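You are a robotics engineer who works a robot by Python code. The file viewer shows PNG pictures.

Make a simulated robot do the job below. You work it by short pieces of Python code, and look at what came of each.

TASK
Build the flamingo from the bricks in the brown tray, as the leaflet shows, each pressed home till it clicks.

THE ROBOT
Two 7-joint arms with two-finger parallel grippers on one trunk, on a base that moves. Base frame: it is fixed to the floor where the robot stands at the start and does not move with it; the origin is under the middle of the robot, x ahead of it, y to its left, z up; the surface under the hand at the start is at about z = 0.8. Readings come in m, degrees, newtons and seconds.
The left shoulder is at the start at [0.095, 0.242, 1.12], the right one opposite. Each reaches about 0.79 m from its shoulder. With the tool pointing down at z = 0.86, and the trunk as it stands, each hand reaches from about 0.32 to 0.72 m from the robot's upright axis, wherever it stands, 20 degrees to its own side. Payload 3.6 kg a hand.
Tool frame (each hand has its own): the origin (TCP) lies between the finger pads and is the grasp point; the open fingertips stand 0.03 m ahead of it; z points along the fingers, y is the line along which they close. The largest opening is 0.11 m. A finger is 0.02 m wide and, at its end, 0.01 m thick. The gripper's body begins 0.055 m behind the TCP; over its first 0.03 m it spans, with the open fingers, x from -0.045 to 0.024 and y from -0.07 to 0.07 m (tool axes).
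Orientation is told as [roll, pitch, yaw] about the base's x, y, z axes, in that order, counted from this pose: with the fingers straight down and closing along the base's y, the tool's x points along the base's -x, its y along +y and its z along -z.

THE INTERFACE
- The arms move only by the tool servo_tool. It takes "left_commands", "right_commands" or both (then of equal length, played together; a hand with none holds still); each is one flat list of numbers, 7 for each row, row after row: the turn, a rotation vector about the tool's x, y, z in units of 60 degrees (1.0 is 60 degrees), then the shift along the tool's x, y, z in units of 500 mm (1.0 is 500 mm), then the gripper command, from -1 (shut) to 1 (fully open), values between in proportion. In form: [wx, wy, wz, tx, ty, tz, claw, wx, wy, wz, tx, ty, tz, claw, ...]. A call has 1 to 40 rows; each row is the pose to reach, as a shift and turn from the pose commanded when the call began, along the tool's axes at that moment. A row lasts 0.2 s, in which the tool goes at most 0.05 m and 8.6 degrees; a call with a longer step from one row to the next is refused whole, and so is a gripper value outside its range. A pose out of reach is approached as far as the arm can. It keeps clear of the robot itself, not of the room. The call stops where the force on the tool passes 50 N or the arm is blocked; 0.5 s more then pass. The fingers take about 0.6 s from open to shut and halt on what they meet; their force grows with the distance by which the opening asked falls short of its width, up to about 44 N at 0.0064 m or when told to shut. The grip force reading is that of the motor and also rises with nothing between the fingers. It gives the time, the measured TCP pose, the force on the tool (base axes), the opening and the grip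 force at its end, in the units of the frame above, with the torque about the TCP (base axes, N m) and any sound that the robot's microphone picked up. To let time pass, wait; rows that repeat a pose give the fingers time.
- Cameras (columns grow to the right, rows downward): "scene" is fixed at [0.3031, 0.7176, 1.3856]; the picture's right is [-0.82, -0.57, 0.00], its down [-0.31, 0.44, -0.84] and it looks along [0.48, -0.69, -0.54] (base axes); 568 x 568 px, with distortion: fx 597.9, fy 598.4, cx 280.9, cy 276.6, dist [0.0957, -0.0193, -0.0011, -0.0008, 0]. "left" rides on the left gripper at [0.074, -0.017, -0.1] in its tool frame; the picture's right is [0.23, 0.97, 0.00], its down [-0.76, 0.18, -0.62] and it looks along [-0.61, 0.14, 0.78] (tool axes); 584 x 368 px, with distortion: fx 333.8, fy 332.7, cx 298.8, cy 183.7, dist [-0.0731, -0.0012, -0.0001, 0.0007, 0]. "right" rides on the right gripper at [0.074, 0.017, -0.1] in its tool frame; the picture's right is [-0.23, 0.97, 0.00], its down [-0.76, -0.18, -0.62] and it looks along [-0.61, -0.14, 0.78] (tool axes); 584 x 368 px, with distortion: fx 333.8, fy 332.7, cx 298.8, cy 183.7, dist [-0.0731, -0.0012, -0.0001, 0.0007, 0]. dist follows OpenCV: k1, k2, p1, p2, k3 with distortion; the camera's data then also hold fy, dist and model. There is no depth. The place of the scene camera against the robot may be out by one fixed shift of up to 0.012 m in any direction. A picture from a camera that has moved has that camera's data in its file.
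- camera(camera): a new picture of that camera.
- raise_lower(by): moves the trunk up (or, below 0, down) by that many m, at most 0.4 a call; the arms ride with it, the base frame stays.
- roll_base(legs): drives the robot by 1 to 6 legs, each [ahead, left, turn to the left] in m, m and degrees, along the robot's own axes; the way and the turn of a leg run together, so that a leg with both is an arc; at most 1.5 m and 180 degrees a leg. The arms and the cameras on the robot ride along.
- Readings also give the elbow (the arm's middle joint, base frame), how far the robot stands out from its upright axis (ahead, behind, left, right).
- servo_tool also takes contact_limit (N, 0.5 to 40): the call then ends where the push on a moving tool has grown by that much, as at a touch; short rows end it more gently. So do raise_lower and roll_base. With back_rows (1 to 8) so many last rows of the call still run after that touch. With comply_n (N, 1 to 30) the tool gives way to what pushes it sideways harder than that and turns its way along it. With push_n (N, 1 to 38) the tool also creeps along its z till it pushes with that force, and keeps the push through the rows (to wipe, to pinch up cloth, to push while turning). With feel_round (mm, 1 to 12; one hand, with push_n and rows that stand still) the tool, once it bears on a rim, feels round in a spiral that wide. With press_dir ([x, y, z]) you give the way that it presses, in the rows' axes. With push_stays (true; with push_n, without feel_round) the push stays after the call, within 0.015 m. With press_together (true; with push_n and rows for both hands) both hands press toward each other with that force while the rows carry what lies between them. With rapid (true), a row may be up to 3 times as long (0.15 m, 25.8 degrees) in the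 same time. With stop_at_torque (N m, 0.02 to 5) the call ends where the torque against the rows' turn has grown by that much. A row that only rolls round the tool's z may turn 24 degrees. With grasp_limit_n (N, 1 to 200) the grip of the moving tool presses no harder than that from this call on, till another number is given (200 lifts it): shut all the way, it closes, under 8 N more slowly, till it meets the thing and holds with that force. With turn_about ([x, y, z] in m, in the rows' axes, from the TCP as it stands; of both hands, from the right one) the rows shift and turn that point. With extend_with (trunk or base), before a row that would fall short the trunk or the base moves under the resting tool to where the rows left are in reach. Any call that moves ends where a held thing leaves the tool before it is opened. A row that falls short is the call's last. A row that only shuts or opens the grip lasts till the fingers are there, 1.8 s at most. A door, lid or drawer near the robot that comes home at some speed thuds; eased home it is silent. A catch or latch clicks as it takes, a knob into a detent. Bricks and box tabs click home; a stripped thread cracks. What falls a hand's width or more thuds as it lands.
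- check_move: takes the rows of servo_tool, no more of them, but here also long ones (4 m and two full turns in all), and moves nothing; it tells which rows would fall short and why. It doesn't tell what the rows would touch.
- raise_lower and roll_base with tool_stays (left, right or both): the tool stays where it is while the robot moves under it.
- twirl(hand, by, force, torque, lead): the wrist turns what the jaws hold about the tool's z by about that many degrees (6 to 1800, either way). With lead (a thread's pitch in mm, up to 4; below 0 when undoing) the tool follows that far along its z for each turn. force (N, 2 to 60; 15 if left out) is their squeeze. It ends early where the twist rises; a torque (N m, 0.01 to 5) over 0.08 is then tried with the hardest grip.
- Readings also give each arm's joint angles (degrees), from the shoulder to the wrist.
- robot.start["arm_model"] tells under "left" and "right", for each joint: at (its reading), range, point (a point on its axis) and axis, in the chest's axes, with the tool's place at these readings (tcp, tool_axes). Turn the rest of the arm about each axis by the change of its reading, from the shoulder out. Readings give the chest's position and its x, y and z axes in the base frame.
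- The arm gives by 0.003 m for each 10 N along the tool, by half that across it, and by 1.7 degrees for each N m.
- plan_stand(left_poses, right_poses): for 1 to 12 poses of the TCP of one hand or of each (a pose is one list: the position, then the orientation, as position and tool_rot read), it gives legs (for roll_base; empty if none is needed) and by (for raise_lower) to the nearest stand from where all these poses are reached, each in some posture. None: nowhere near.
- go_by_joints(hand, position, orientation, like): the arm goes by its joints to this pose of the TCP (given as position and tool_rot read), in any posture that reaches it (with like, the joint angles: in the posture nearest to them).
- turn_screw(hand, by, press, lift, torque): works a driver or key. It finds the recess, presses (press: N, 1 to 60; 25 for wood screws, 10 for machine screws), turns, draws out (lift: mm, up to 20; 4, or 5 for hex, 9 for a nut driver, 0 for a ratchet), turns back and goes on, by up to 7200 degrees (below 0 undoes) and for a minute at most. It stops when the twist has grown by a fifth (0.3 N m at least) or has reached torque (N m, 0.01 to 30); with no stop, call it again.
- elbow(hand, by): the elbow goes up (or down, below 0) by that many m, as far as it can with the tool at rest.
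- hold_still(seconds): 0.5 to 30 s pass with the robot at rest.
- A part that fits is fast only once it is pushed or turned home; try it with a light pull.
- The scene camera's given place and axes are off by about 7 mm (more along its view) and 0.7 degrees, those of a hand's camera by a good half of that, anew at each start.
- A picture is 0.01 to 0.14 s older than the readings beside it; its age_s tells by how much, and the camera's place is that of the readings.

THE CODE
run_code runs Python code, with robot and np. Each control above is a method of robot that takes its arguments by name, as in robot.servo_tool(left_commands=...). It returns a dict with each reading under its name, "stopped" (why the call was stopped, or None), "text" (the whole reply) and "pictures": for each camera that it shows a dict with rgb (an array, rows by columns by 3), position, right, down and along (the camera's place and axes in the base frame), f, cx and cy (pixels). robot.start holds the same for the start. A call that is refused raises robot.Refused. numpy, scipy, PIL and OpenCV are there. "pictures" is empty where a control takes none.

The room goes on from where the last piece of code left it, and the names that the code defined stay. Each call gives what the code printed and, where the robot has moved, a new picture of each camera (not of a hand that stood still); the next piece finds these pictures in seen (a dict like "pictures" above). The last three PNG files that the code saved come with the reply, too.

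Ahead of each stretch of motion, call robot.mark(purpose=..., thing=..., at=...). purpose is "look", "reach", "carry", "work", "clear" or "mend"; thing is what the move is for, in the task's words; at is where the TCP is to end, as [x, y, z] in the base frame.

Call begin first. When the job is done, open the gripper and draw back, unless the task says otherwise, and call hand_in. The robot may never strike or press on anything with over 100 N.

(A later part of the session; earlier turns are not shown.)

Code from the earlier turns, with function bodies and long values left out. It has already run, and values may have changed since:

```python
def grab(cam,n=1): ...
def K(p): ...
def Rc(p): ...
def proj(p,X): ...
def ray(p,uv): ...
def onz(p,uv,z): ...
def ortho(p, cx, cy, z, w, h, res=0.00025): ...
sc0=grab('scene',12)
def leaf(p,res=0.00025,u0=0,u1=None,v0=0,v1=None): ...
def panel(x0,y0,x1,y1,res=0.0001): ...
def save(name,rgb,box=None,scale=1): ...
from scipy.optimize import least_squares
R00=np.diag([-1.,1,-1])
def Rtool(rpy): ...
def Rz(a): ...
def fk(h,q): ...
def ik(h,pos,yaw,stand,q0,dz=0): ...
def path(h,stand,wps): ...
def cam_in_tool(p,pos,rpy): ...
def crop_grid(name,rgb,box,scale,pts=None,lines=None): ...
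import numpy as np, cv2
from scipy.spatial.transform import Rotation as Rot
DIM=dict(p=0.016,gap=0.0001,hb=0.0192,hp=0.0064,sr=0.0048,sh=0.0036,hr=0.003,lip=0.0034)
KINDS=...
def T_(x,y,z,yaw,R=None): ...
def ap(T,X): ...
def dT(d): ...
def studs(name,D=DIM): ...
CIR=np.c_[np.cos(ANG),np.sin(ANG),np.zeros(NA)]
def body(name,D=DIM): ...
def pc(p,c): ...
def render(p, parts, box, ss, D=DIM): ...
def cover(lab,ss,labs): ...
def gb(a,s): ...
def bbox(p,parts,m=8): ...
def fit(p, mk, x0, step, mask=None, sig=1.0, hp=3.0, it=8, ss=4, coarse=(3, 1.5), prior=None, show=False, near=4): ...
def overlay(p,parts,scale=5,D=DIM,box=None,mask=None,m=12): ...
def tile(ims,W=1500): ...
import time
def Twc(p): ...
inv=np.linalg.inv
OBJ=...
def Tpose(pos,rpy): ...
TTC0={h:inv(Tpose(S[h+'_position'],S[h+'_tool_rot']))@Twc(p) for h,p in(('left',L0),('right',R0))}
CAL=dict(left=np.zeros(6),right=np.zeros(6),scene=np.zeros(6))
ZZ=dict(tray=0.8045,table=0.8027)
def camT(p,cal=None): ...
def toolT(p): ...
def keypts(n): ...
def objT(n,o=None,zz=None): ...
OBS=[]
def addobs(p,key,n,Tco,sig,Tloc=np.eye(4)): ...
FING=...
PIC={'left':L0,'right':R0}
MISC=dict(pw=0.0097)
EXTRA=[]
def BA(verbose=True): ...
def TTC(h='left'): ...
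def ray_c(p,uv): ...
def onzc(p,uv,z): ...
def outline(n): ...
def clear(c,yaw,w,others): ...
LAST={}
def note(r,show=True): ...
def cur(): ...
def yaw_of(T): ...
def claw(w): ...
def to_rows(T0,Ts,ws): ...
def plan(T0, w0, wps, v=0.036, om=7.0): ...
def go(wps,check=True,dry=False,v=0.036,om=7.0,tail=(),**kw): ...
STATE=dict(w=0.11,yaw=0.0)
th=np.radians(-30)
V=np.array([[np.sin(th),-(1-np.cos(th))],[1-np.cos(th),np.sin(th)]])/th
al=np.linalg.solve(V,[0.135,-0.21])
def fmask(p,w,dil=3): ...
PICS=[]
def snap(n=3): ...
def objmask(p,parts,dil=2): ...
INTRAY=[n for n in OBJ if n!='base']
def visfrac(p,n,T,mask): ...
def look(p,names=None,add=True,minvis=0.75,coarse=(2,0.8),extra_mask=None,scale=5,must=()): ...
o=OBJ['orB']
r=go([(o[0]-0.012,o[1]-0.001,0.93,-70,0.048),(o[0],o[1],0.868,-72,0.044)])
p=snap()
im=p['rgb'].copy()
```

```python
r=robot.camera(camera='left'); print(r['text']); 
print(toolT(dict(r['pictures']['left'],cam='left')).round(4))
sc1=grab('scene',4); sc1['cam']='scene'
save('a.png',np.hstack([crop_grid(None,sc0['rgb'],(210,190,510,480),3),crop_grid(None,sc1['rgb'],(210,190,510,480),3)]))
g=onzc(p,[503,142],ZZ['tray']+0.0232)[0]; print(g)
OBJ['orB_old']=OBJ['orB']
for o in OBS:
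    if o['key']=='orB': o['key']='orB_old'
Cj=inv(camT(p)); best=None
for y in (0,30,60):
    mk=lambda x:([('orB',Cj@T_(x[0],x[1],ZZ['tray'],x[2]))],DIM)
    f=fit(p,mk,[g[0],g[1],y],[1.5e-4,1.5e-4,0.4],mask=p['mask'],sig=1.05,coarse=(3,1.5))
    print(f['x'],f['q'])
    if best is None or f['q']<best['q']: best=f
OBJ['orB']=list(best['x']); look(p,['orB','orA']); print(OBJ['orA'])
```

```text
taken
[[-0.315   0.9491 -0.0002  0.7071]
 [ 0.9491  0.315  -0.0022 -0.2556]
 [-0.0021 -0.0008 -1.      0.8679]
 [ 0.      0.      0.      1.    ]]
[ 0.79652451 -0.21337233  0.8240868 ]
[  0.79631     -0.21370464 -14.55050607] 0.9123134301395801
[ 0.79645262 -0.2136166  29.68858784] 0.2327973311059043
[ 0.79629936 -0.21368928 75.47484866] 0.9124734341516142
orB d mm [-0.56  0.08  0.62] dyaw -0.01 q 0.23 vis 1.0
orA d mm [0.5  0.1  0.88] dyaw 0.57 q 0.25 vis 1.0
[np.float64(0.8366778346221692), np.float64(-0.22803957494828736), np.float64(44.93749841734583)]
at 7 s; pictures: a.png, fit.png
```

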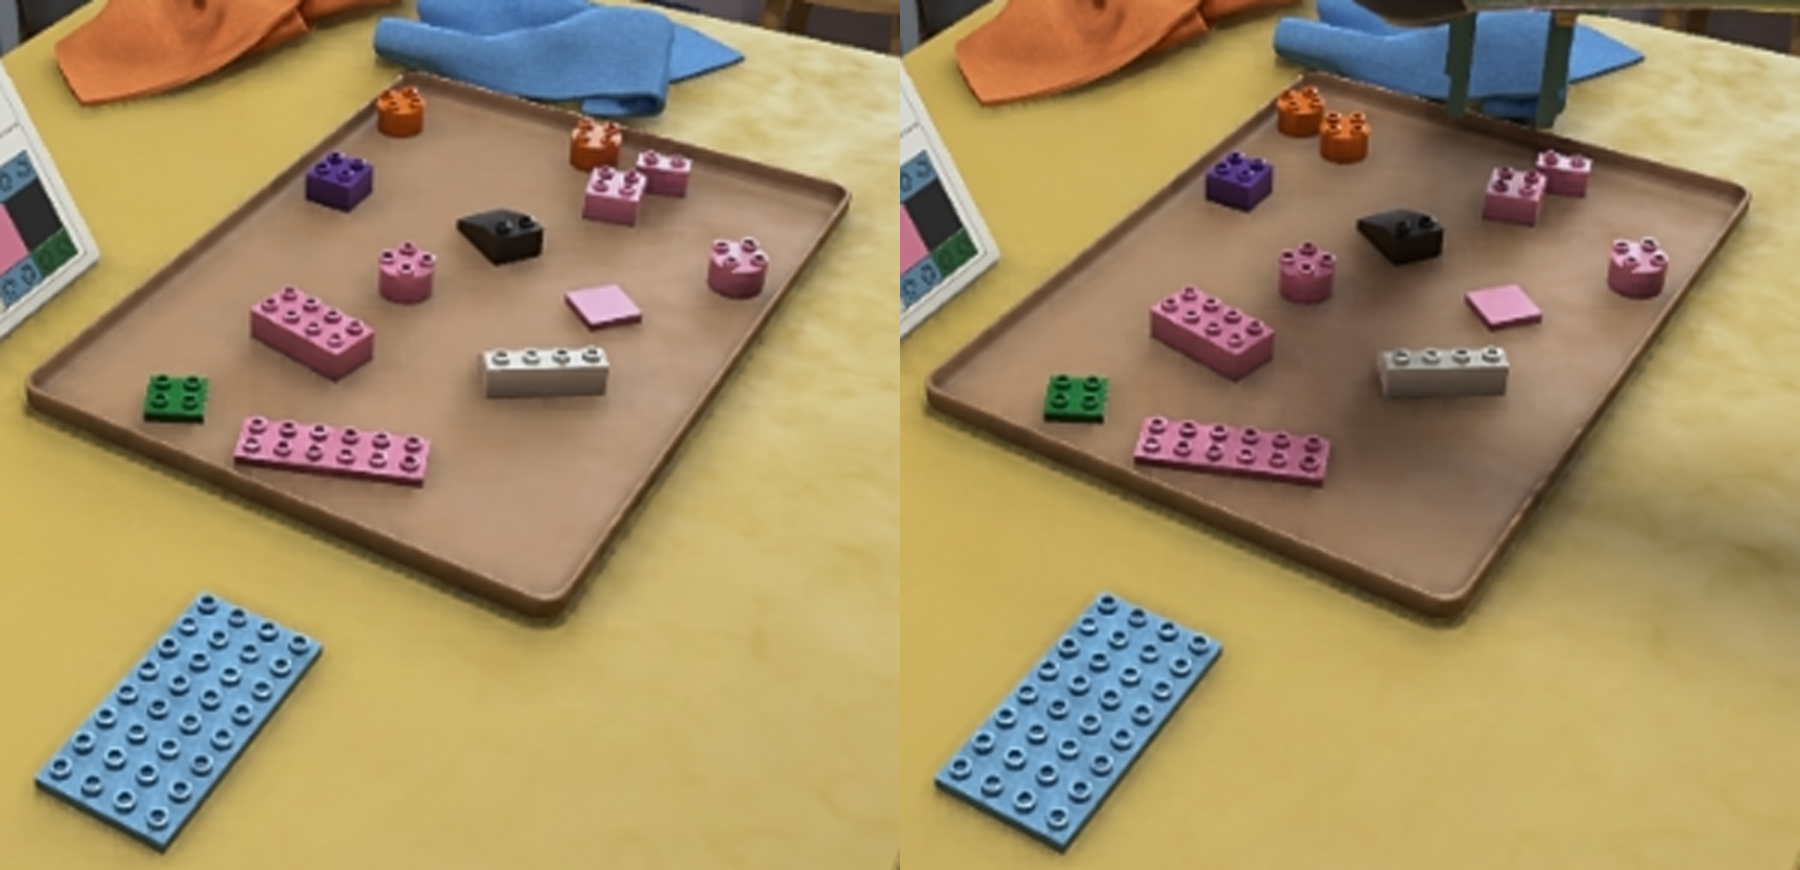

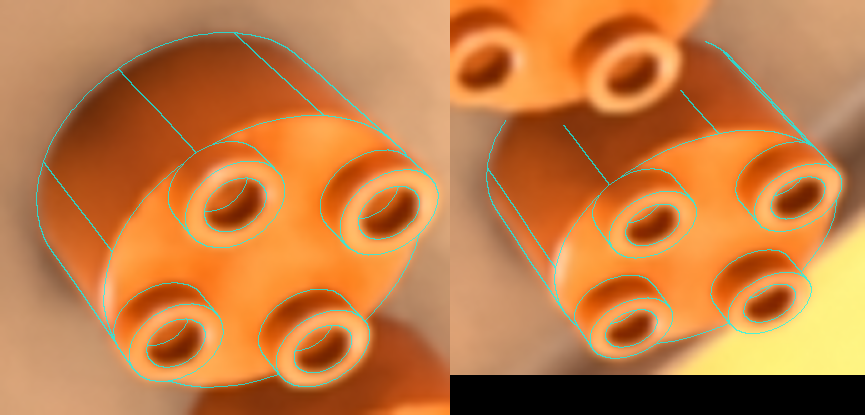

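```python
def settle():
    a=cur()
    for i in range(12):
        time.sleep(0.15); b=cur()
        if np.abs(a-b).max()<1e-9: break
        a=b
    return b
_snap=snap
def snap(n=3):
    settle(); return _snap(n)
o=OBJ['orB']
robot.mark(purpose='reach',thing='orange round brick',at=[o[0],o[1],0.8385])
r=go([(o[0],o[1],0.868,-17,0.046)])
p=snap(); look(p,must=['orB']); BA()
print(np.round(OBJ['orB'],4),toolT(p)[:3,3],yaw_of(toolT(p)))
```

```text
t 9.0 [0.7933, -0.215, 0.8665] [0.1, 0.3, -17.1] F [-0.7, 1.0, 0.3] M [0.0, 0.0, 0.01] w 0.0454 0.1 stopped None ["left joints allow a turn about the tool's z of: [260.0, -100.0]"]
purple d mm [-1.71  2.01 -1.37] dyaw -1.49 q 0.16 vis 1.0
orA d mm [-2.21  1.44 -1.18] dyaw 0.44 q 0.25 vis 1.0
orB d mm [-3.25  1.53 -1.63] dyaw -0.26 q 0.27 vis 1.0
left [-2.71 -1.3   6.11] [-0.05 -0.17 -0.25] sd [0.31 0.33 0.37] [0.11 0.1  0.09]
right [ 0.92  0.42 -0.82] [-0.02  0.04 -0.11] sd [0.75 0.69 0.6 ] [0.25 0.24 0.18]
scene [-5.74 -0.27 11.33] [ 0.02 -0.76  0.09] sd [2.65 1.48 1.35] [0.07 0.13 0.07]
z [0.8006 0.7964 0.0097] [0.6  0.81 0.13]
rms [] [array([ 1. , -0.5,  0.5, -0.6,  0.5,  0.6, -0.4,  0.7]), array([ 0.1,  0.4, -0.5,  0.1, -0. , -0.1,  0.5, -0.5])]
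[ 0.7945 -0.2128 29.7051] [ 0.79361494 -0.21437604  0.86507854] -17.135389200851986
at 9 s; pictures: scene, left, fit.png
```

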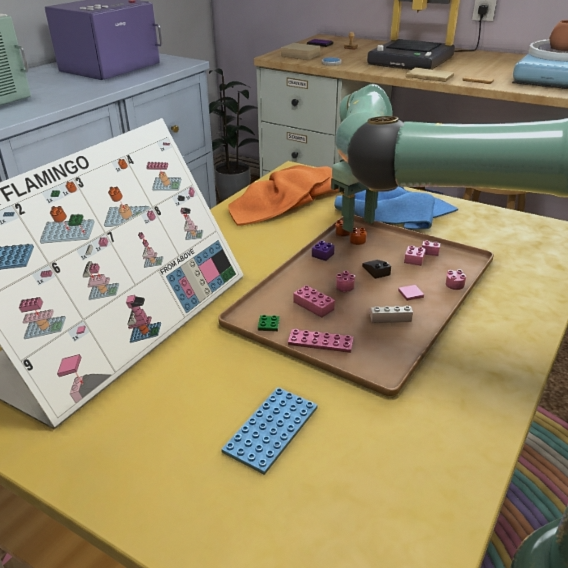

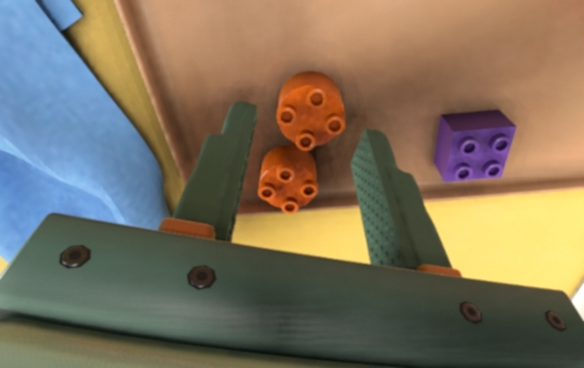

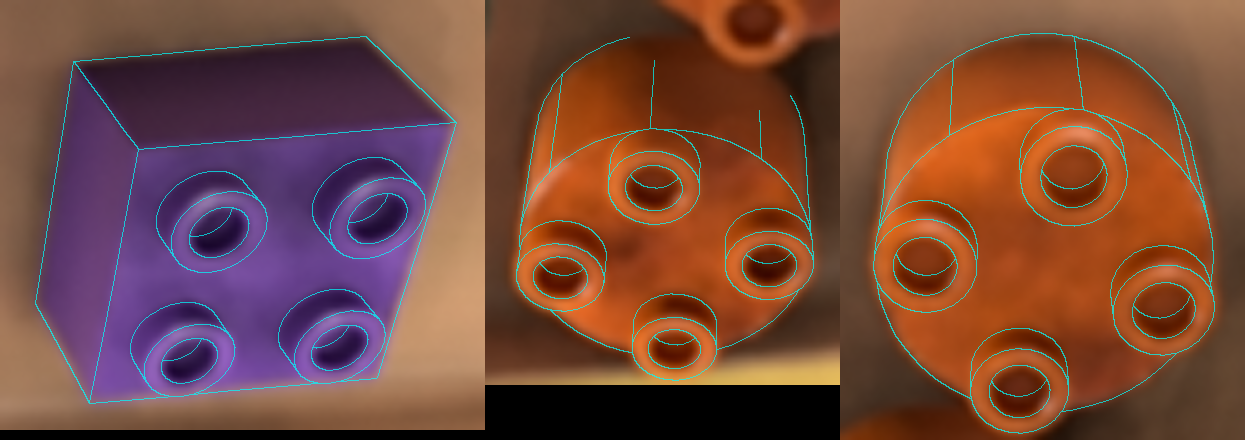

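```python
def BA(verbose=True):
    keys=sorted({o['key'] for o in OBS}); cams=['left','right','scene']
    groups=sorted({o.get('grp') for o in OBS if o.get('grp')}); G0=MISC.get('gr',{})
    x0=np.r_[np.concatenate([CAL[c] for c in cams]),ZZ['tray'],ZZ['table'],MISC['pw'],np.concatenate([np.array(OBJ[k])*[1,1,0.001] for k in keys]),np.concatenate([G0.get(g,np.zeros(6)) for g in groups])]
    def un(x):
        cal={c:x[6*i:6*i+6] for i,c in enumerate(cams)}; zz=dict(tray=x[18],table=x[19])
        ob={k:x[21+3*i:24+3*i]*[1,1,1000] for i,k in enumerate(keys)}; b=21+3*len(keys)
        return cal,zz,ob,{g:x[b+6*i:b+6*i+6] for i,g in enumerate(groups)}
    for o in OBS:
        if 'Twc' not in o: o['Twc']=Twc(o['p'])
    def res(x,sep=False):
        cal,zz,ob,gr=un(x); R=[]; CT={}; dc={c:dT(cal[c]) for c in cams}; OT={k:objT(k,ob[k],zz) for k in keys}
        for o in OBS:
            p=o['p']; kk=(p['cam'],o.get('grp'))
            if kk not in CT:
                if p['cam']=='scene': CT[kk]=inv(o['Twc']@dc['scene'])
                else: CT[kk]=inv(o['Twc']@inv(TTC0[p['cam']])@dT(gr[o['grp']])@TTC0[p['cam']]@dc[p['cam']])
            R.append(((pc(p,ap(CT[kk]@OT[o['key']],o['X']))-o['uv'])/o['sig']).ravel())
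        for h,w,uv,s in FING:
            X=np.array([[sx*x[20],sy*w/2,0.03] for sy in(-1,1) for sx in (1,-1)])
            R.append(((pc(PIC[h],ap(inv(TTC0[h]@dc[h]),X))-uv)/s).ravel())
        if sep: return R
        for c in cams: R.append(cal[c]/(([0.004]*3+[0.005]*3) if c!='scene' else ([0.01]*3+[0.01]*3)))
        for g in groups: R.append(gr[g]/(np.array([0.0012]*3+[0.002]*3)*(1 if not g.startswith('start') else 2)))
        R.append([(x[20]-0.0097)/0.0005,(zz['tray']-zz['table']-0.004)/0.002])
        for e_ in EXTRA: R.append(e_(cal,zz,ob))
        return np.concatenate(R)
    s=least_squares(res,x0,x_scale=0.001,loss='soft_l1',f_scale=2.0,max_nfev=12)
    cal,zz,ob,gr=un(s.x); CAL.update(cal); ZZ.update(zz); OBJ.update({k:list(v) for k,v in ob.items()}); MISC['pw']=s.x[20]; MISC['gr']=gr
    sd=np.sqrt(np.diag(inv(s.jac.T@s.jac)))
    if verbose:
        print('left cam',np.round(cal['left'][:3]*1e3,2),np.round(np.degrees(cal['left'][3:]),2),'sd',np.round(sd[:3]*1e3,2),np.round(np.degrees(sd[3:6]),2),'z',np.round([zz['tray'],zz['table']],4))
        R=res(s.x,True); print('rms',[(o.get('grp'),o['key'],round(float(np.sqrt((r**2).mean())),1)) for o,r in zip(OBS,R) if np.sqrt((r**2).mean())>1.5])
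        g=PICS[-1]['id']
        if g in gr: print('pose corr',np.round(gr[g][:3]*1e3,2),np.round(np.degrees(gr[g][3:]),2))
BA(); print({g:np.round(v*1e3,1) for g,v in MISC['gr'].items()})
def est(p): return toolT(p)@dT(MISC['gr'].get(p['id'],np.zeros(6)))
def go(wps,check=True,dry=False,v=0.036,om=7.0,tail=(),**kw):
    T0=STATE['T']; Ts,ws,Z=plan(T0,STATE['w'],wps,v,om)
    for w in tail: Ts.append(Ts[-1]); ws.append(w)
    rows=to_rows(T0,Ts,ws)
    assert len(Ts)<=40,len(Ts)
    if check or dry:
        c=robot.check_move(left_commands=rows)
        if dry: print(len(Ts),c['text']); return Z
        if 'every row is in reach' not in c['text']: print(c['text']); raise RuntimeError('would fall short')
    r=robot.servo_tool(left_commands=rows,**kw); STATE.update(w=ws[-1],yaw=Z[-1,3],T=Ts[-1] if not r['stopped'] else cur()); return note(r)
STATE['T']=est(p); print(STATE['T'].round(4),OBJ['orB'])
o=OBJ['orB']; zg=ZZ['tray']+0.03+0.007
r=go([(o[0],o[1],zg,-17,0.046)],v=0.014,tail=[0.0])
p=snap(); print(toolT(p)[:3,3],zg)
```

```text
left cam [-2.54 -1.28  6.16] [-0.04 -0.21 -0.18] sd [0.37 0.38 0.36] [0.14 0.12 0.1 ] z [0.8005 0.7963]
rms []
pose corr [-1.29 -0.3  -0.84] [ 0.03 -0.02 -0.08]
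{'g0': array([ 0.9, -0.2, -0.3,  0.1,  0.4, -0.5]), 'g1': array([ 1. , -1.1,  1.2,  0.5, -0.1,  0.3]), 'g2': array([-1.3, -0.3, -0.8,  0.6, -0.4, -1.4]), 'startleft': array([-1.7, -0.9, -1.3,  0.8, -0.8,  1.1]), 'startright': array([-2.3,  0.1,  1. , -1.2, -0.7,  2. ])}
[[-0.956   0.2933 -0.0048  0.7948]
 [ 0.2933  0.956   0.0027 -0.215 ]
 [ 0.0054  0.0011 -1.      0.8659]
 [ 0.      0.      0.      1.    ]] [np.float64(0.7941776417244433), np.float64(-0.2127841270715426), np.float64(29.637754833084873)]
t 10.9 [0.7929, -0.2117, 0.8382] [0.2, -0.2, -17.2] F [0.1, -0.4, -0.5] M [-0.01, 0.0, 0.0] w 0.031 44.5 stopped None ["left joints allow a turn about the tool's z of: [250.0, -100.0]"]
[ 0.79491033 -0.21099187  0.83830676] 0.8374550764982963
at 11 s; pictures: scene, left
```

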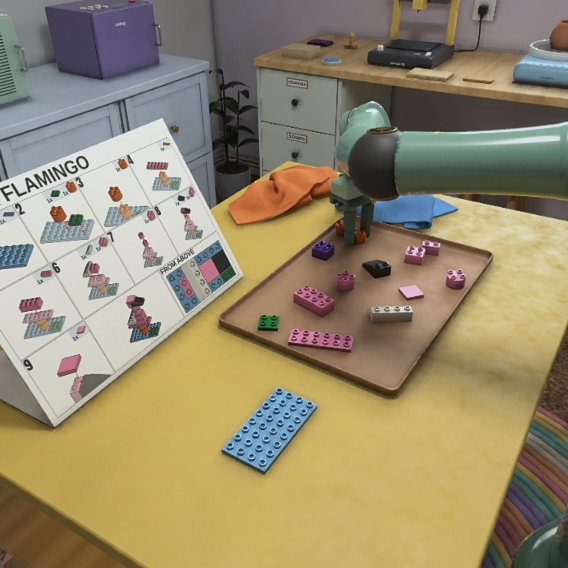

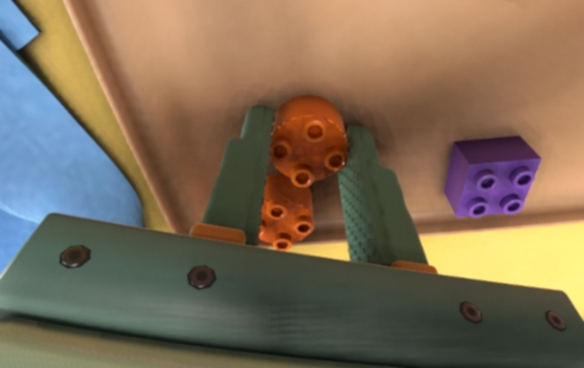

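```python
F00=np.eye(4); F00[:3,:3]=R00   # tool <-> hand frame (x ahead, z up)
def T6(x):
    return T_(x[0],x[1],x[2],0,Rot.from_euler('xyz',[x[4],x[5],x[3]],degrees=True).as_matrix())
def inhand(p,n,x0,prior=(0.003,0.002,0.002,8,0.3,1.0),coarse=(1.5,),name='held.png',pr=True):
    Cj=inv(TTC())@F00
    mk=lambda x:([(n,Cj@T6(x))],DIM)
    m=fmask(p,p['w']+0.001,2)
    f=fit(p,mk,x0,[1.2e-4,1.2e-4,1.5e-4,0.3,0.4,0.4],mask=m,sig=1.05,coarse=coarse,prior=prior,near=3)
    if pr: print('held',n,np.round(f['x'][:3]*1e3,2),np.round(f['x'][3:],2),'q',round(f['q'],2),'sd',np.round(f['sd'][:3]*1e3,2),np.round(f['sd'][3:],2))
    im=overlay(p,mk(f['x'])[0],7,mask=m)
    if name: save(name,im)
    f['im']=im
    return f
INTRAY.remove('orB')
Cj=inv(camT(p))
look(p,['purple','orA'],extra_mask=objmask(p,[('orB',Cj@objT('orB'))],4),minvis=0.6); BA()
f=inhand(p,'orB',[0,0,-0.037,46.6,0,0]); HELD=f['x']
print((est(p)@F00@T6(HELD))[:3,3],ZZ)
```

```text
purple d mm [ 0.87  1.11 -0.19] dyaw -0.02 q 0.17 vis 1.0
left cam [-2.6  -1.3   6.16] [-0.05 -0.18 -0.19] sd [0.36 0.36 0.36] [0.13 0.12 0.1 ] z [0.8005 0.7963]
rms []
pose corr [ 0.27 -0.8  -0.01] [-0.   -0.   -0.01]
held orB [  0.01   0.12 -37.32] [46.46 -0.72  0.05] q 0.41 sd [0.09 0.07 0.11] [0.1  0.13 0.15]
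[ 0.79467871 -0.21149635  0.80099148] {'tray': np.float64(0.8004605131089904), 'table': np.float64(0.7963007568238029)}
at 11 s; pictures: fit.png, held.png
```

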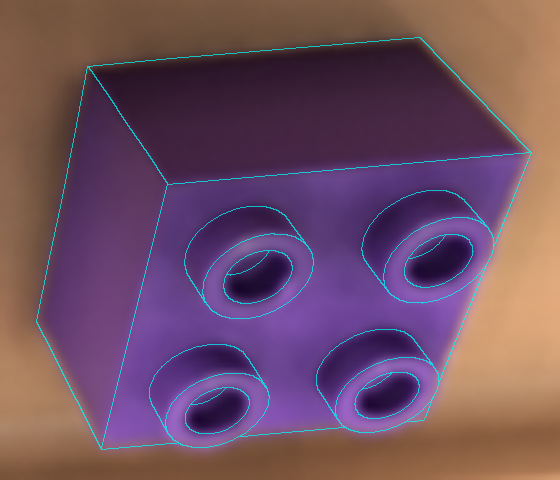

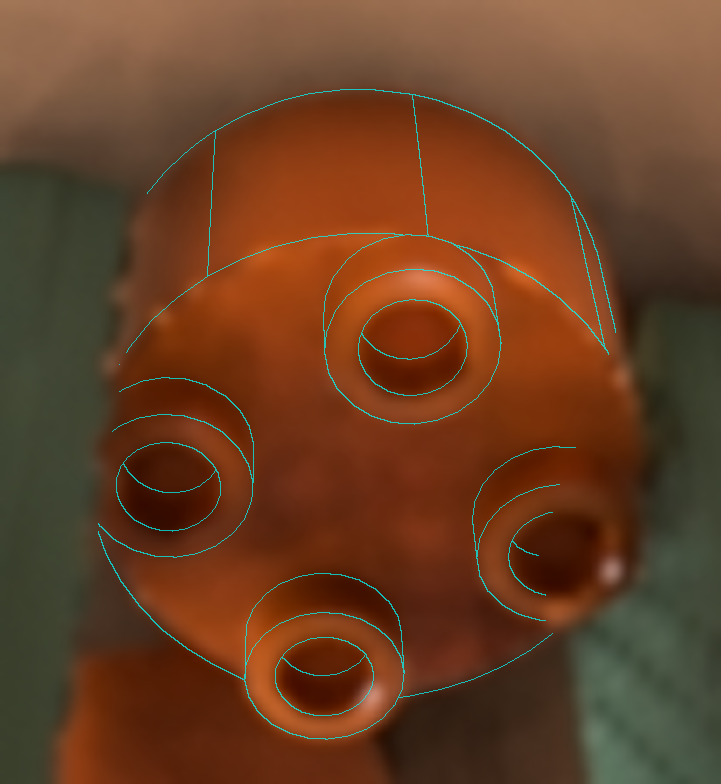

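```python
STATE['T']=est(p)
TGT=dict(orB=(0,0,6.4,0),green=(48,-16,6.4,0),orA=(0,0,25.6,0),p26=(0,0,44.8,0),b24=(0,0,51.2,0),white=(-16,0,70.4,180),b22=(16,0,70.4,0),
         prA=(16,0,89.6,0),prB=(16,0,108.8,0),b12=(8,0,128,0),black=(40,0,128,0),tile=(16,0,147.2,0))
SYM=dict(orB=90,green=90,orA=90,p26=180,b24=180,white=360,b22=90,prA=90,prB=90,b12=180,black=360,tile=90)
def Tl(n): t=TGT[n]; return T_(t[0]/1e3,t[1]/1e3,t[2]/1e3,t[3])
def place_pose(n,held,near,Tb=None):
    Tb=objT('base') if Tb is None else Tb
    W=Tb@Tl(n); yw=np.degrees(np.arctan2(W[1,0],W[0,0]))-held[3]
    yw+=SYM[n]*round((near-yw)/SYM[n])
    return np.r_[W[:3,3]-Rz(yw)@held[:3],yw]
q=place_pose('orB',HELD,-40); print(q)
robot.mark(purpose='carry',thing='orange round brick',at=[float(v) for v in q[:3]])
c=STATE['T'][:3,3]
r=go([(c[0]-0.002,c[1]+0.003,0.875,-17,0),(c[0]-0.03,c[1]+0.08,0.91,-21,0),(q[0]+0.015,q[1]-0.05,0.90,q[3]+2,0),(q[0],q[1],q[2]+0.03,q[3],0),(q[0],q[1],q[2]+0.011,q[3],0)])
p=snap(); print(toolT(p)[:3,3],LAST['left_joint angles'])
```

```text
[  0.64513056   0.27900305   0.84001866 -43.27576367]
t 15.2 [0.6426, 0.2778, 0.8505] [-0.1, 0.0, -43.5] F [0.3, 0.1, -0.2] M [0.0, 0.01, 0.0] w 0.031 44.6 stopped None ["left joints allow a turn about the tool's z of: [170.0, -200.0]"]
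[0.64297341 0.27940928 0.8492619 ] [103.6, 120.2, -105.9, 92.5, 115.3, -90.1, -14.5]
at 15 s; pictures: scene, left
```

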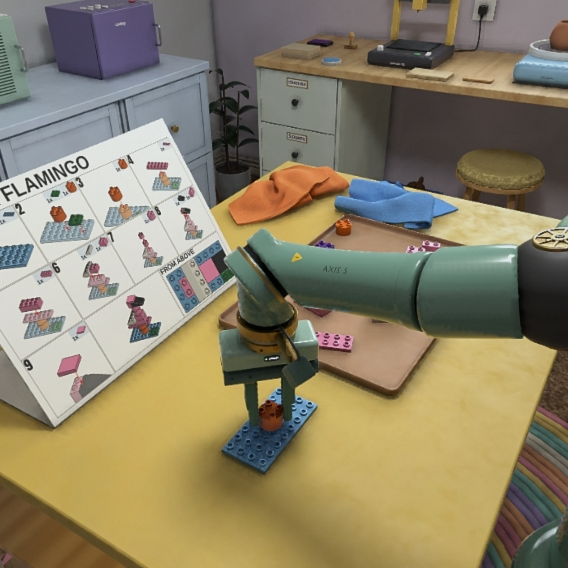

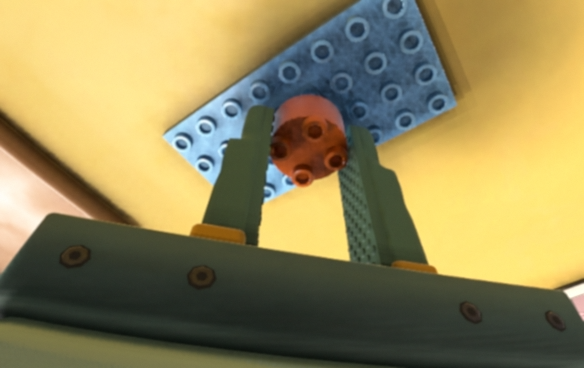

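```python
BUILT=[]; YAWB={}
def model_parts(Tcb):
    P=[('base',Tcb)]+[(n,Tcb@Tl(n)) for n in BUILT]
    z=[0]+[TGT[n][2] for n in BUILT]
    idx=sorted(range(len(P)),key=lambda i:(z[i],-np.linalg.norm(P[i][1][:3,3])))
    return [P[i] for i in idx]
def x6(T):
    e=Rot.from_matrix(T[:3,:3]).as_euler('xyz',degrees=True); return np.r_[T[:3,3],e[2],e[0],e[1]]
def modelfit(p,heldname=None,held=None,coarse=(2,0.8),x0=None,prior=(0.004,0.004,0.003,2,0.15,0.15),only=None,T0=None):
    Cj=inv(TTC())@F00; Th=(est(p) if T0 is None else T0)@F00
    m=p['mask'].copy()
    if heldname: m&=objmask(p,[(heldname,Cj@T6(held))],3)
    x0=x6(inv(Th)@objT('base')) if x0 is None else x0
    mk=lambda x:(model_parts(Cj@T6(x)),DIM)
    f=fit(p,mk,x0,[1.2e-4,1.2e-4,1.5e-4,0.1,0.15,0.15],mask=m,sig=1.05,coarse=coarse,prior=prior,near=3,ss=3,it=6)
    d=f['x']-x0
    print('model d',np.round(d[:3]*1e3,2),np.round(d[3:],2),'q',round(f['q'],2),'sd',np.round(f['sd'][:3]*1e3,2),np.round(f['sd'][3:],2))
    f['im']=overlay(p,mk(f['x'])[0],4,mask=m,m=5); f['m']=m
    return f
def offset(n,held,xm):
    W=T6(xm)@Tl(n); d=W[:3,3]-held[:3]; yw=np.degrees(np.arctan2(W[1,0],W[0,0]))-held[3]; yw-=SYM[n]*round(yw/SYM[n])
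    print('target minus held (hand frame) mm',np.round(d*1e3,2),'yaw',round(yw,2),'tilt held',np.round(held[4:],2),'tilt model',np.round(xm[4:],2)); return d,yw
fh=inhand(p,'orB',HELD,name=None); fm=modelfit(p,'orB',fh['x']); offset('orB',fh['x'],fm['x'])
save('a.png',tile([fm['im'],fh['im']],2000))
Cj=inv(TTC())@F00
def mk(x):
    D=dict(DIM); D.update(hp=x[6],sr=x[7],sh=x[8],hr=x[9],gap=x[10]); T=Cj@T6(x)@T_(0,0,0.0064-x[6],0); return [('base',T)],D
f=fit(p,mk,np.r_[fm['x'],0.0064,0.0047,0.004,0.0029,0.0001],[1.2e-4,1.2e-4,1.5e-4,0.1,0.15,0.15,2e-4,1e-4,1.5e-4,1e-4,1e-4],mask=fm['m'],sig=1.05,coarse=(),near=3,ss=4)
print(np.round((f['x'][:3]-fm['x'][:3])*1e3,2),np.round(f['x'][3:6]-fm['x'][3:6],2),np.round(f['x'][6:]*1e3,2),f['q'])
```

```text
held orB [  0.04   0.4  -38.1 ] [47.    0.2   0.98] q 0.55 sd [0.07 0.06 0.11] [0.18 0.14 0.16]
model d [-0.79 -2.12  0.61] [ 0.01 -0.24 -0.03] q 0.28 sd [0.01 0.01 0.02] [0.01 0.03 0.02]
target minus held (hand frame) mm [ 0.94 -0.98 -7.85] yaw -0.27 tilt held [0.2  0.98] tilt model [-0.14  0.23]
[-0.01 -0.01 -0.02] [-0.    0.2  -0.05] [6.95 4.66 4.13 2.92 0.15] 0.2805498985461314
at 15 s; pictures: a.png
```

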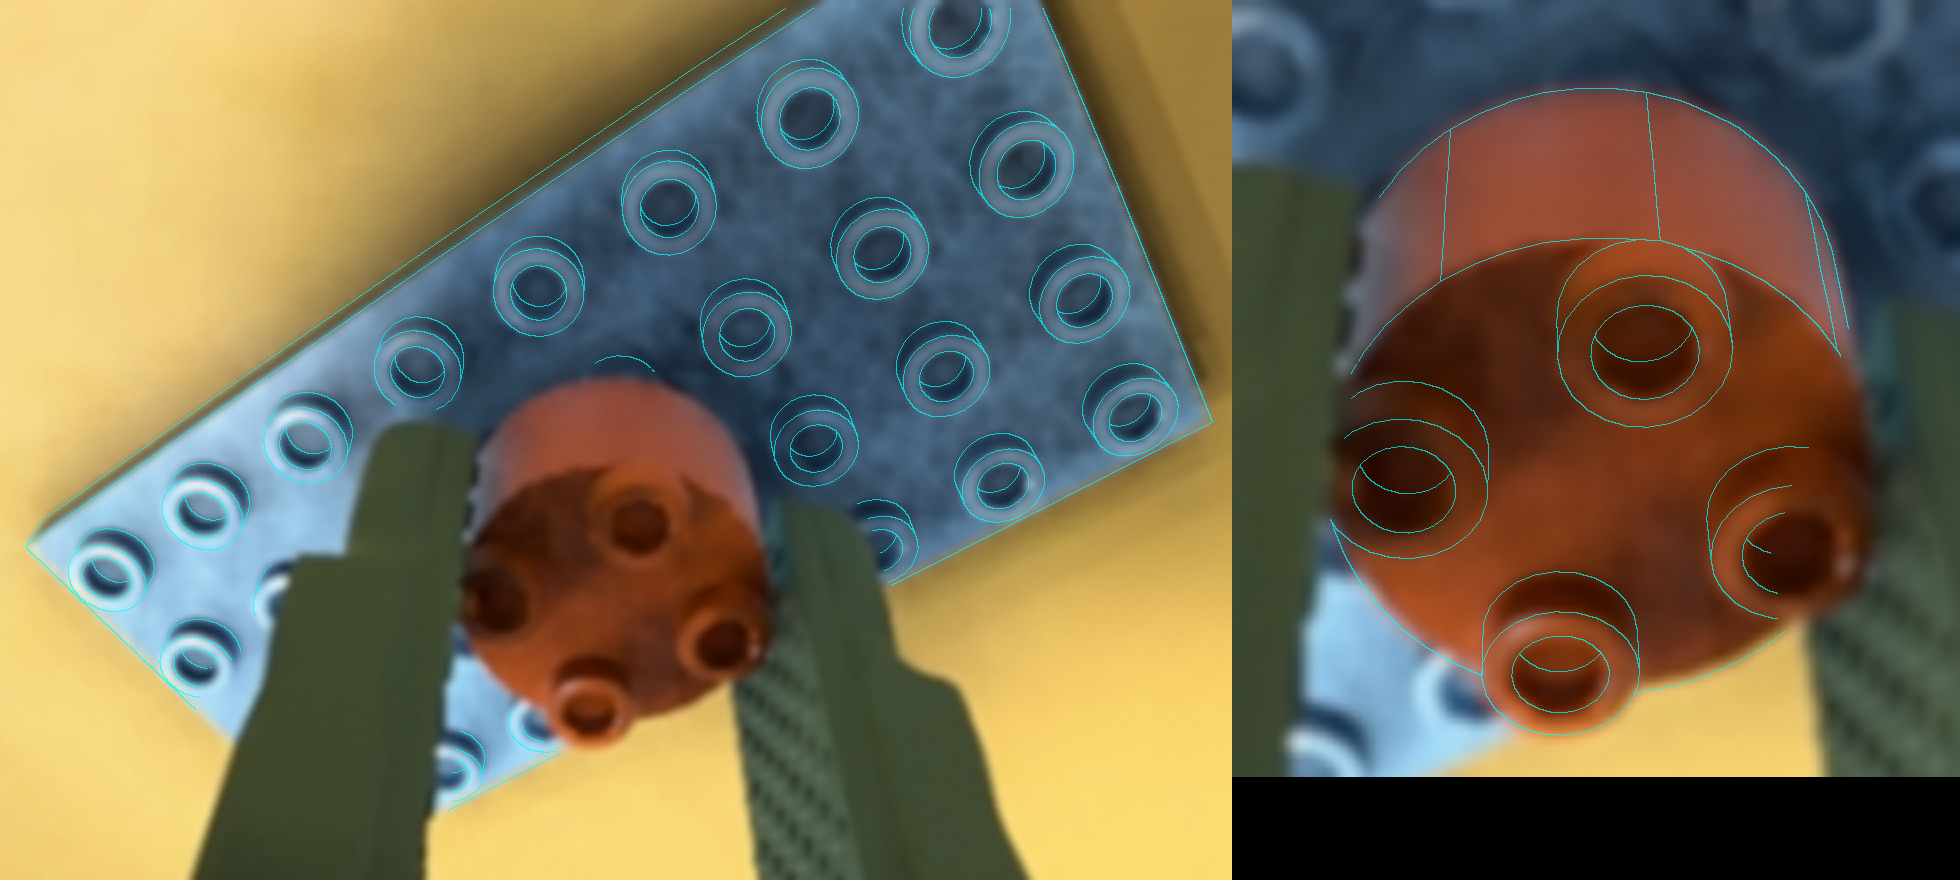

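```python
def addmodel(p,xm,key='base',sig=0.2):
    addobs(p,key,'base',inv(TTC())@F00@T6(xm),sig); OBS[-1]['grp']=p['id']
addmodel(p,fm['x']); BA()
def relrows(steps):
    # steps: (dx,dy,dz,yaw,width) in the hand frame (x ahead, y left, z up), from the pose at the call's start
    rows=[]
    for dx,dy,dz,yw,w in steps: rows+=[0,0,-yw/60,-dx/0.5,dy/0.5,-dz/0.5,claw(w)]
    return [float(v) for v in rows]
HELD=np.array([0.0,0.00015,-0.0376,46.7,0,0]); d,yw=offset('orB',HELD,fm['x'])
robot.mark(purpose='work',thing='orange round brick',at=[float(v) for v in (est(p)@F00@np.r_[d,1])[:3]])
zs=[-0.001,-0.002]+list(np.arange(-0.003,-0.0105,-0.0008))
r=note(robot.servo_tool(left_commands=relrows([(d[0],d[1],z,yw,0) for z in zs]),contact_limit=5))
print(r['text'])
p=snap(); fh=inhand(p,'orB',HELD,name=None); x0=fm['x'].copy(); x0[:3]-=[d[0],d[1],-0.005]; fm=modelfit(p,'orB',fh['x'],x0=x0); offset('orB',HELD,fm['x'])
save('a.png',tile([fm['im'],fh['im']],2000))
```

```text
left cam [-2.47 -1.28  6.31] [-0.04 -0.18 -0.19] sd [0.32 0.33 0.37] [0.12 0.1  0.09] z [0.8004 0.7966]
rms []
pose corr [-0.43  1.58  0.19] [-0.01  0.    0.  ]
target minus held (hand frame) mm [ 0.99 -0.74 -8.35] yaw 0.02 tilt held [0. 0.] tilt model [-0.14  0.23]
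t 18.2 [0.6446, 0.2788, 0.8477] [-0.2, 0.0, -43.5] F [-0.4, 0.2, -0.1] M [0.03, 0.02, 0.03] w 0.031 44.1 stopped stopped in row 12 (left hand): the force on the tool changed by as much as was asked; the commanded pose now lies on the row's line, as far along as the tool got ["left joints allow a turn about the tool's z of: [170.0, -200.0]", "stopped in row 12 (left hand): the force on the tool changed by as much as was asked; the commanded pose now lies on the row's line, as far along as the tool got"]
t: 18.2
left_position: [0.6446, 0.2788, 0.8477]
left_tool_rot: [-0.2, 0.0, -43.5]
left_ft_force: [-0.4, 0.2, -0.1]
left_wrist_torque: [0.03, 0.02, 0.03]
left_grip_width: 0.031
left_grip_force: 44.1
left_joint angles: [103.3, 119.6, -106.3, 92.2, 115.2, -89.1, -14.7]
left_elbow: [0.3658, 0.2608, 1.1051]
right_position: [0.4119, -0.6391, 1.1495]
right_tool_rot: [-0.2, -0.2, -29.8]
right_ft_force: [0.4, 0.0, 0.4]
right_wrist_torque: [0.01, -0.01, 0.01]
right_grip_width: 0.1101
right_grip_force: 0.1
right_joint angles: [140.1, 47.6, -99.2, 103.9, -106.8, 128.5, -168.6]
right_elbow: [0.1527, -0.7437, 1.2605]
left joints allow a turn about the tool's z of: [170.0, -200.0]
trunk travel left (down, up): [-0.237, 0.526]
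robot x, y, heading: [0.1363, -0.2133, -29.8]
stands out: [0.507, 0.328, 0.739, 0.522]
chest position: [0.1995, -0.2493, 1.1286]
chest axes: [[0.8486, -0.4856, -0.2101], [0.4966, 0.868, -0.0001], [0.1824, -0.1043, 0.9777]]
stopped in row 12 (left hand): the force on the tool changed by as much as was asked; the commanded pose now lies on the row's line, as far along as the tool got
held orB [  0.79   0.67 -39.49] [47.    0.25  1.08] q 0.57 sd [0.09 0.06 0.12] [0.2  0.15 0.18]
model d [-0.83  0.21  1.48] [ 0.24 -0.07  0.21] q 0.3 sd [0.01 0.01 0.02] [0.01 0.02 0.02]
target minus held (hand frame) mm [-0.8   0.2  -1.87] yaw 0.26 tilt held [0. 0.] tilt model [-0.21  0.44]
at 18 s; pictures: scene, right, a.png
```

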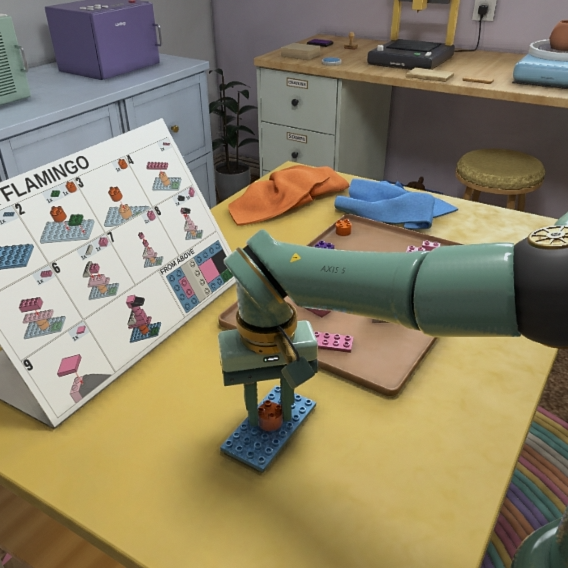

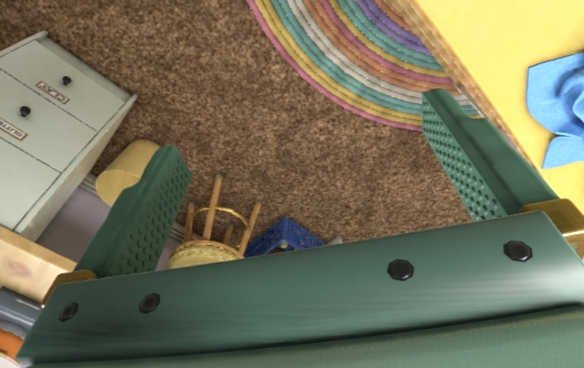

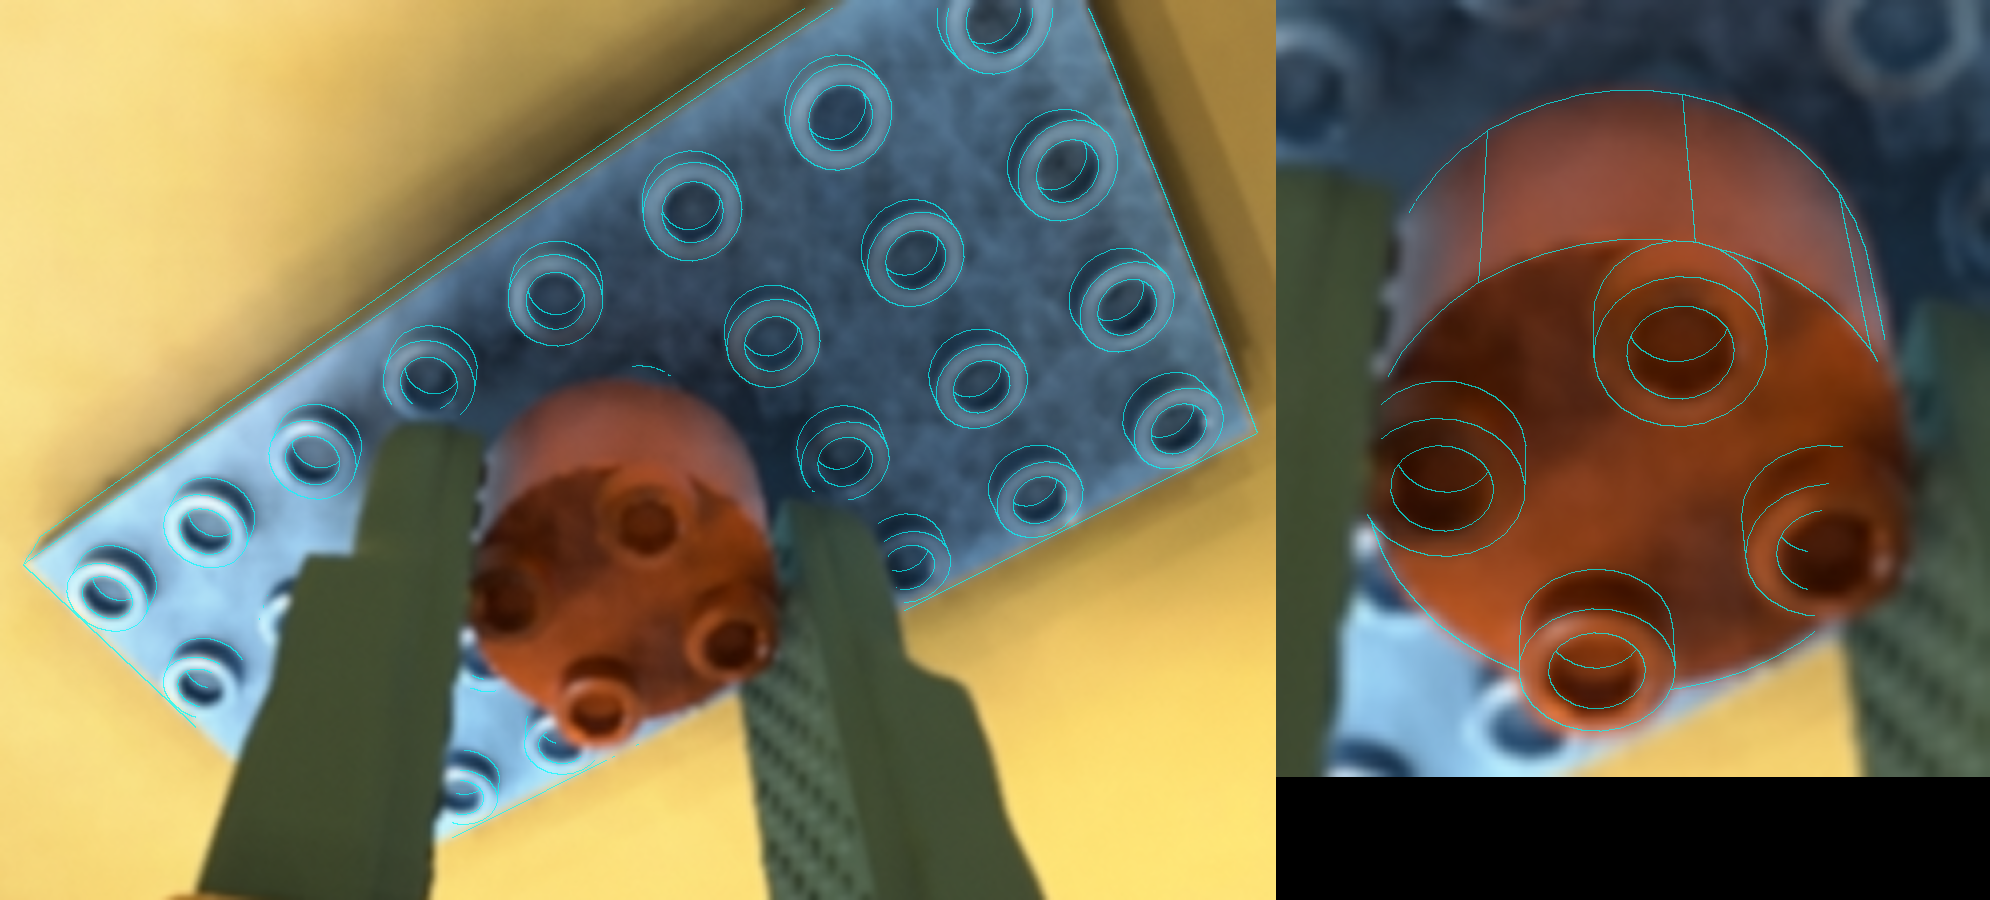

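```python
sc2=grab('scene',4); sc2['cam']='scene'
save('a.png',np.hstack([crop_grid(None,sc0['rgb'],(215,380,325,480),8),crop_grid(None,sc2['rgb'],(215,380,325,480),8)]))
Cs=inv(camT(sc2)); 
m=np.ones((568,568),bool); m[:434,240:300]=False
mk=lambda x:([('base',Cs@T6(x))],DIM)
x0=x6(objT('base'))
for s_ in (sc0,sc2):
    f=fit(s_,mk,x0,[3e-4,3e-4,3e-4,0.3,0.4,0.4],mask=m,sig=0.6,coarse=(1.5,0.7),ss=5)
    print(np.round((f['x'][:3]-x0[:3])*1e3,2),np.round(f['x'][3:]-x0[3:],2),f['q'])
print(toolT(p)[:3,3], (toolT(p)@F00@T6(fm['x']))[:3,3],OBJ['base'])
```

```text
[-0.05  0.37  0.38] [-0.07  0.12 -0.09] 0.09430175418794735
[0.13 2.55 6.18] [ 0.15  0.09 -0.06] 0.45706145063298964
[0.64752828 0.27822628 0.84605605] [0.64715705 0.2788626  0.80018301] [np.float64(0.6448072865602844), np.float64(0.2790018405142526), np.float64(-86.7976632329818)]
at 18 s; pictures: a.png
```

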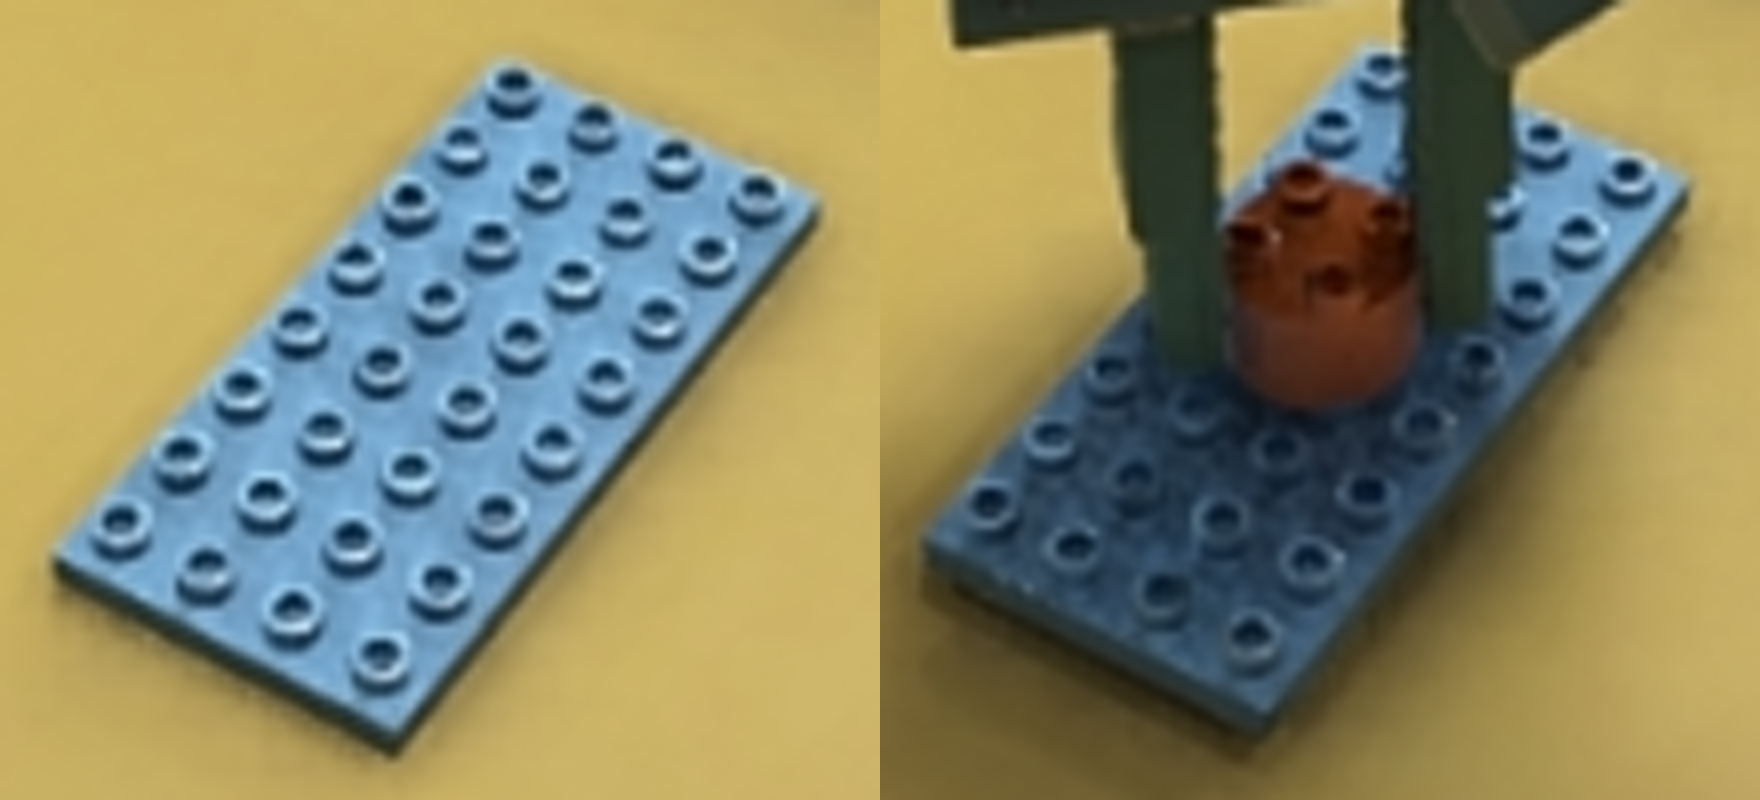

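```python
robot.mark(purpose='work',thing='orange round brick',at=[0.645,0.279,0.840])
r=note(robot.servo_tool(left_commands=relrows([(0,0,0,0,0)]*10),push_n=20))
p=snap(); print(toolT(p)[:3,3]); fh=inhand(p,'orB',HELD,name=None); fm=modelfit(p,'orB',fh['x'],x0=fm['x']); offset('orB',HELD,fm['x'])
sc2=grab('scene',3); sc2['cam']='scene'
save('a.png',tile([fm['im'],crop_grid(None,sc2['rgb'],(215,380,325,480),6)],2000))
```

```text
t 20.4 [0.6432, 0.2779, 0.8396] [0.0, -0.3, -43.4] F [0.5, 2.0, 20.7] M [0.01, 0.04, -0.03] w 0.031 44.1 stopped None ['left_mean force: [-1.3, 0.35, 15.7]', "left joints allow a turn about the tool's z of: [160.0, -200.0]", 'heard: click']
[0.64564179 0.27863292 0.84070901]
held orB [  0.95   0.78 -39.11] [46.75 -0.08  0.22] q 0.53 sd [0.09 0.07 0.12] [0.17 0.16 0.17]
model d [ 0.06 -0.01  2.93] [-0.1  -0.19 -0.23] q 0.3 sd [0.01 0.01 0.02] [0.01 0.03 0.02]
target minus held (hand frame) mm [-0.75  0.23  1.06] yaw 0.16 tilt held [0. 0.] tilt model [-0.41  0.21]
at 20 s; pictures: scene, left, a.png
```

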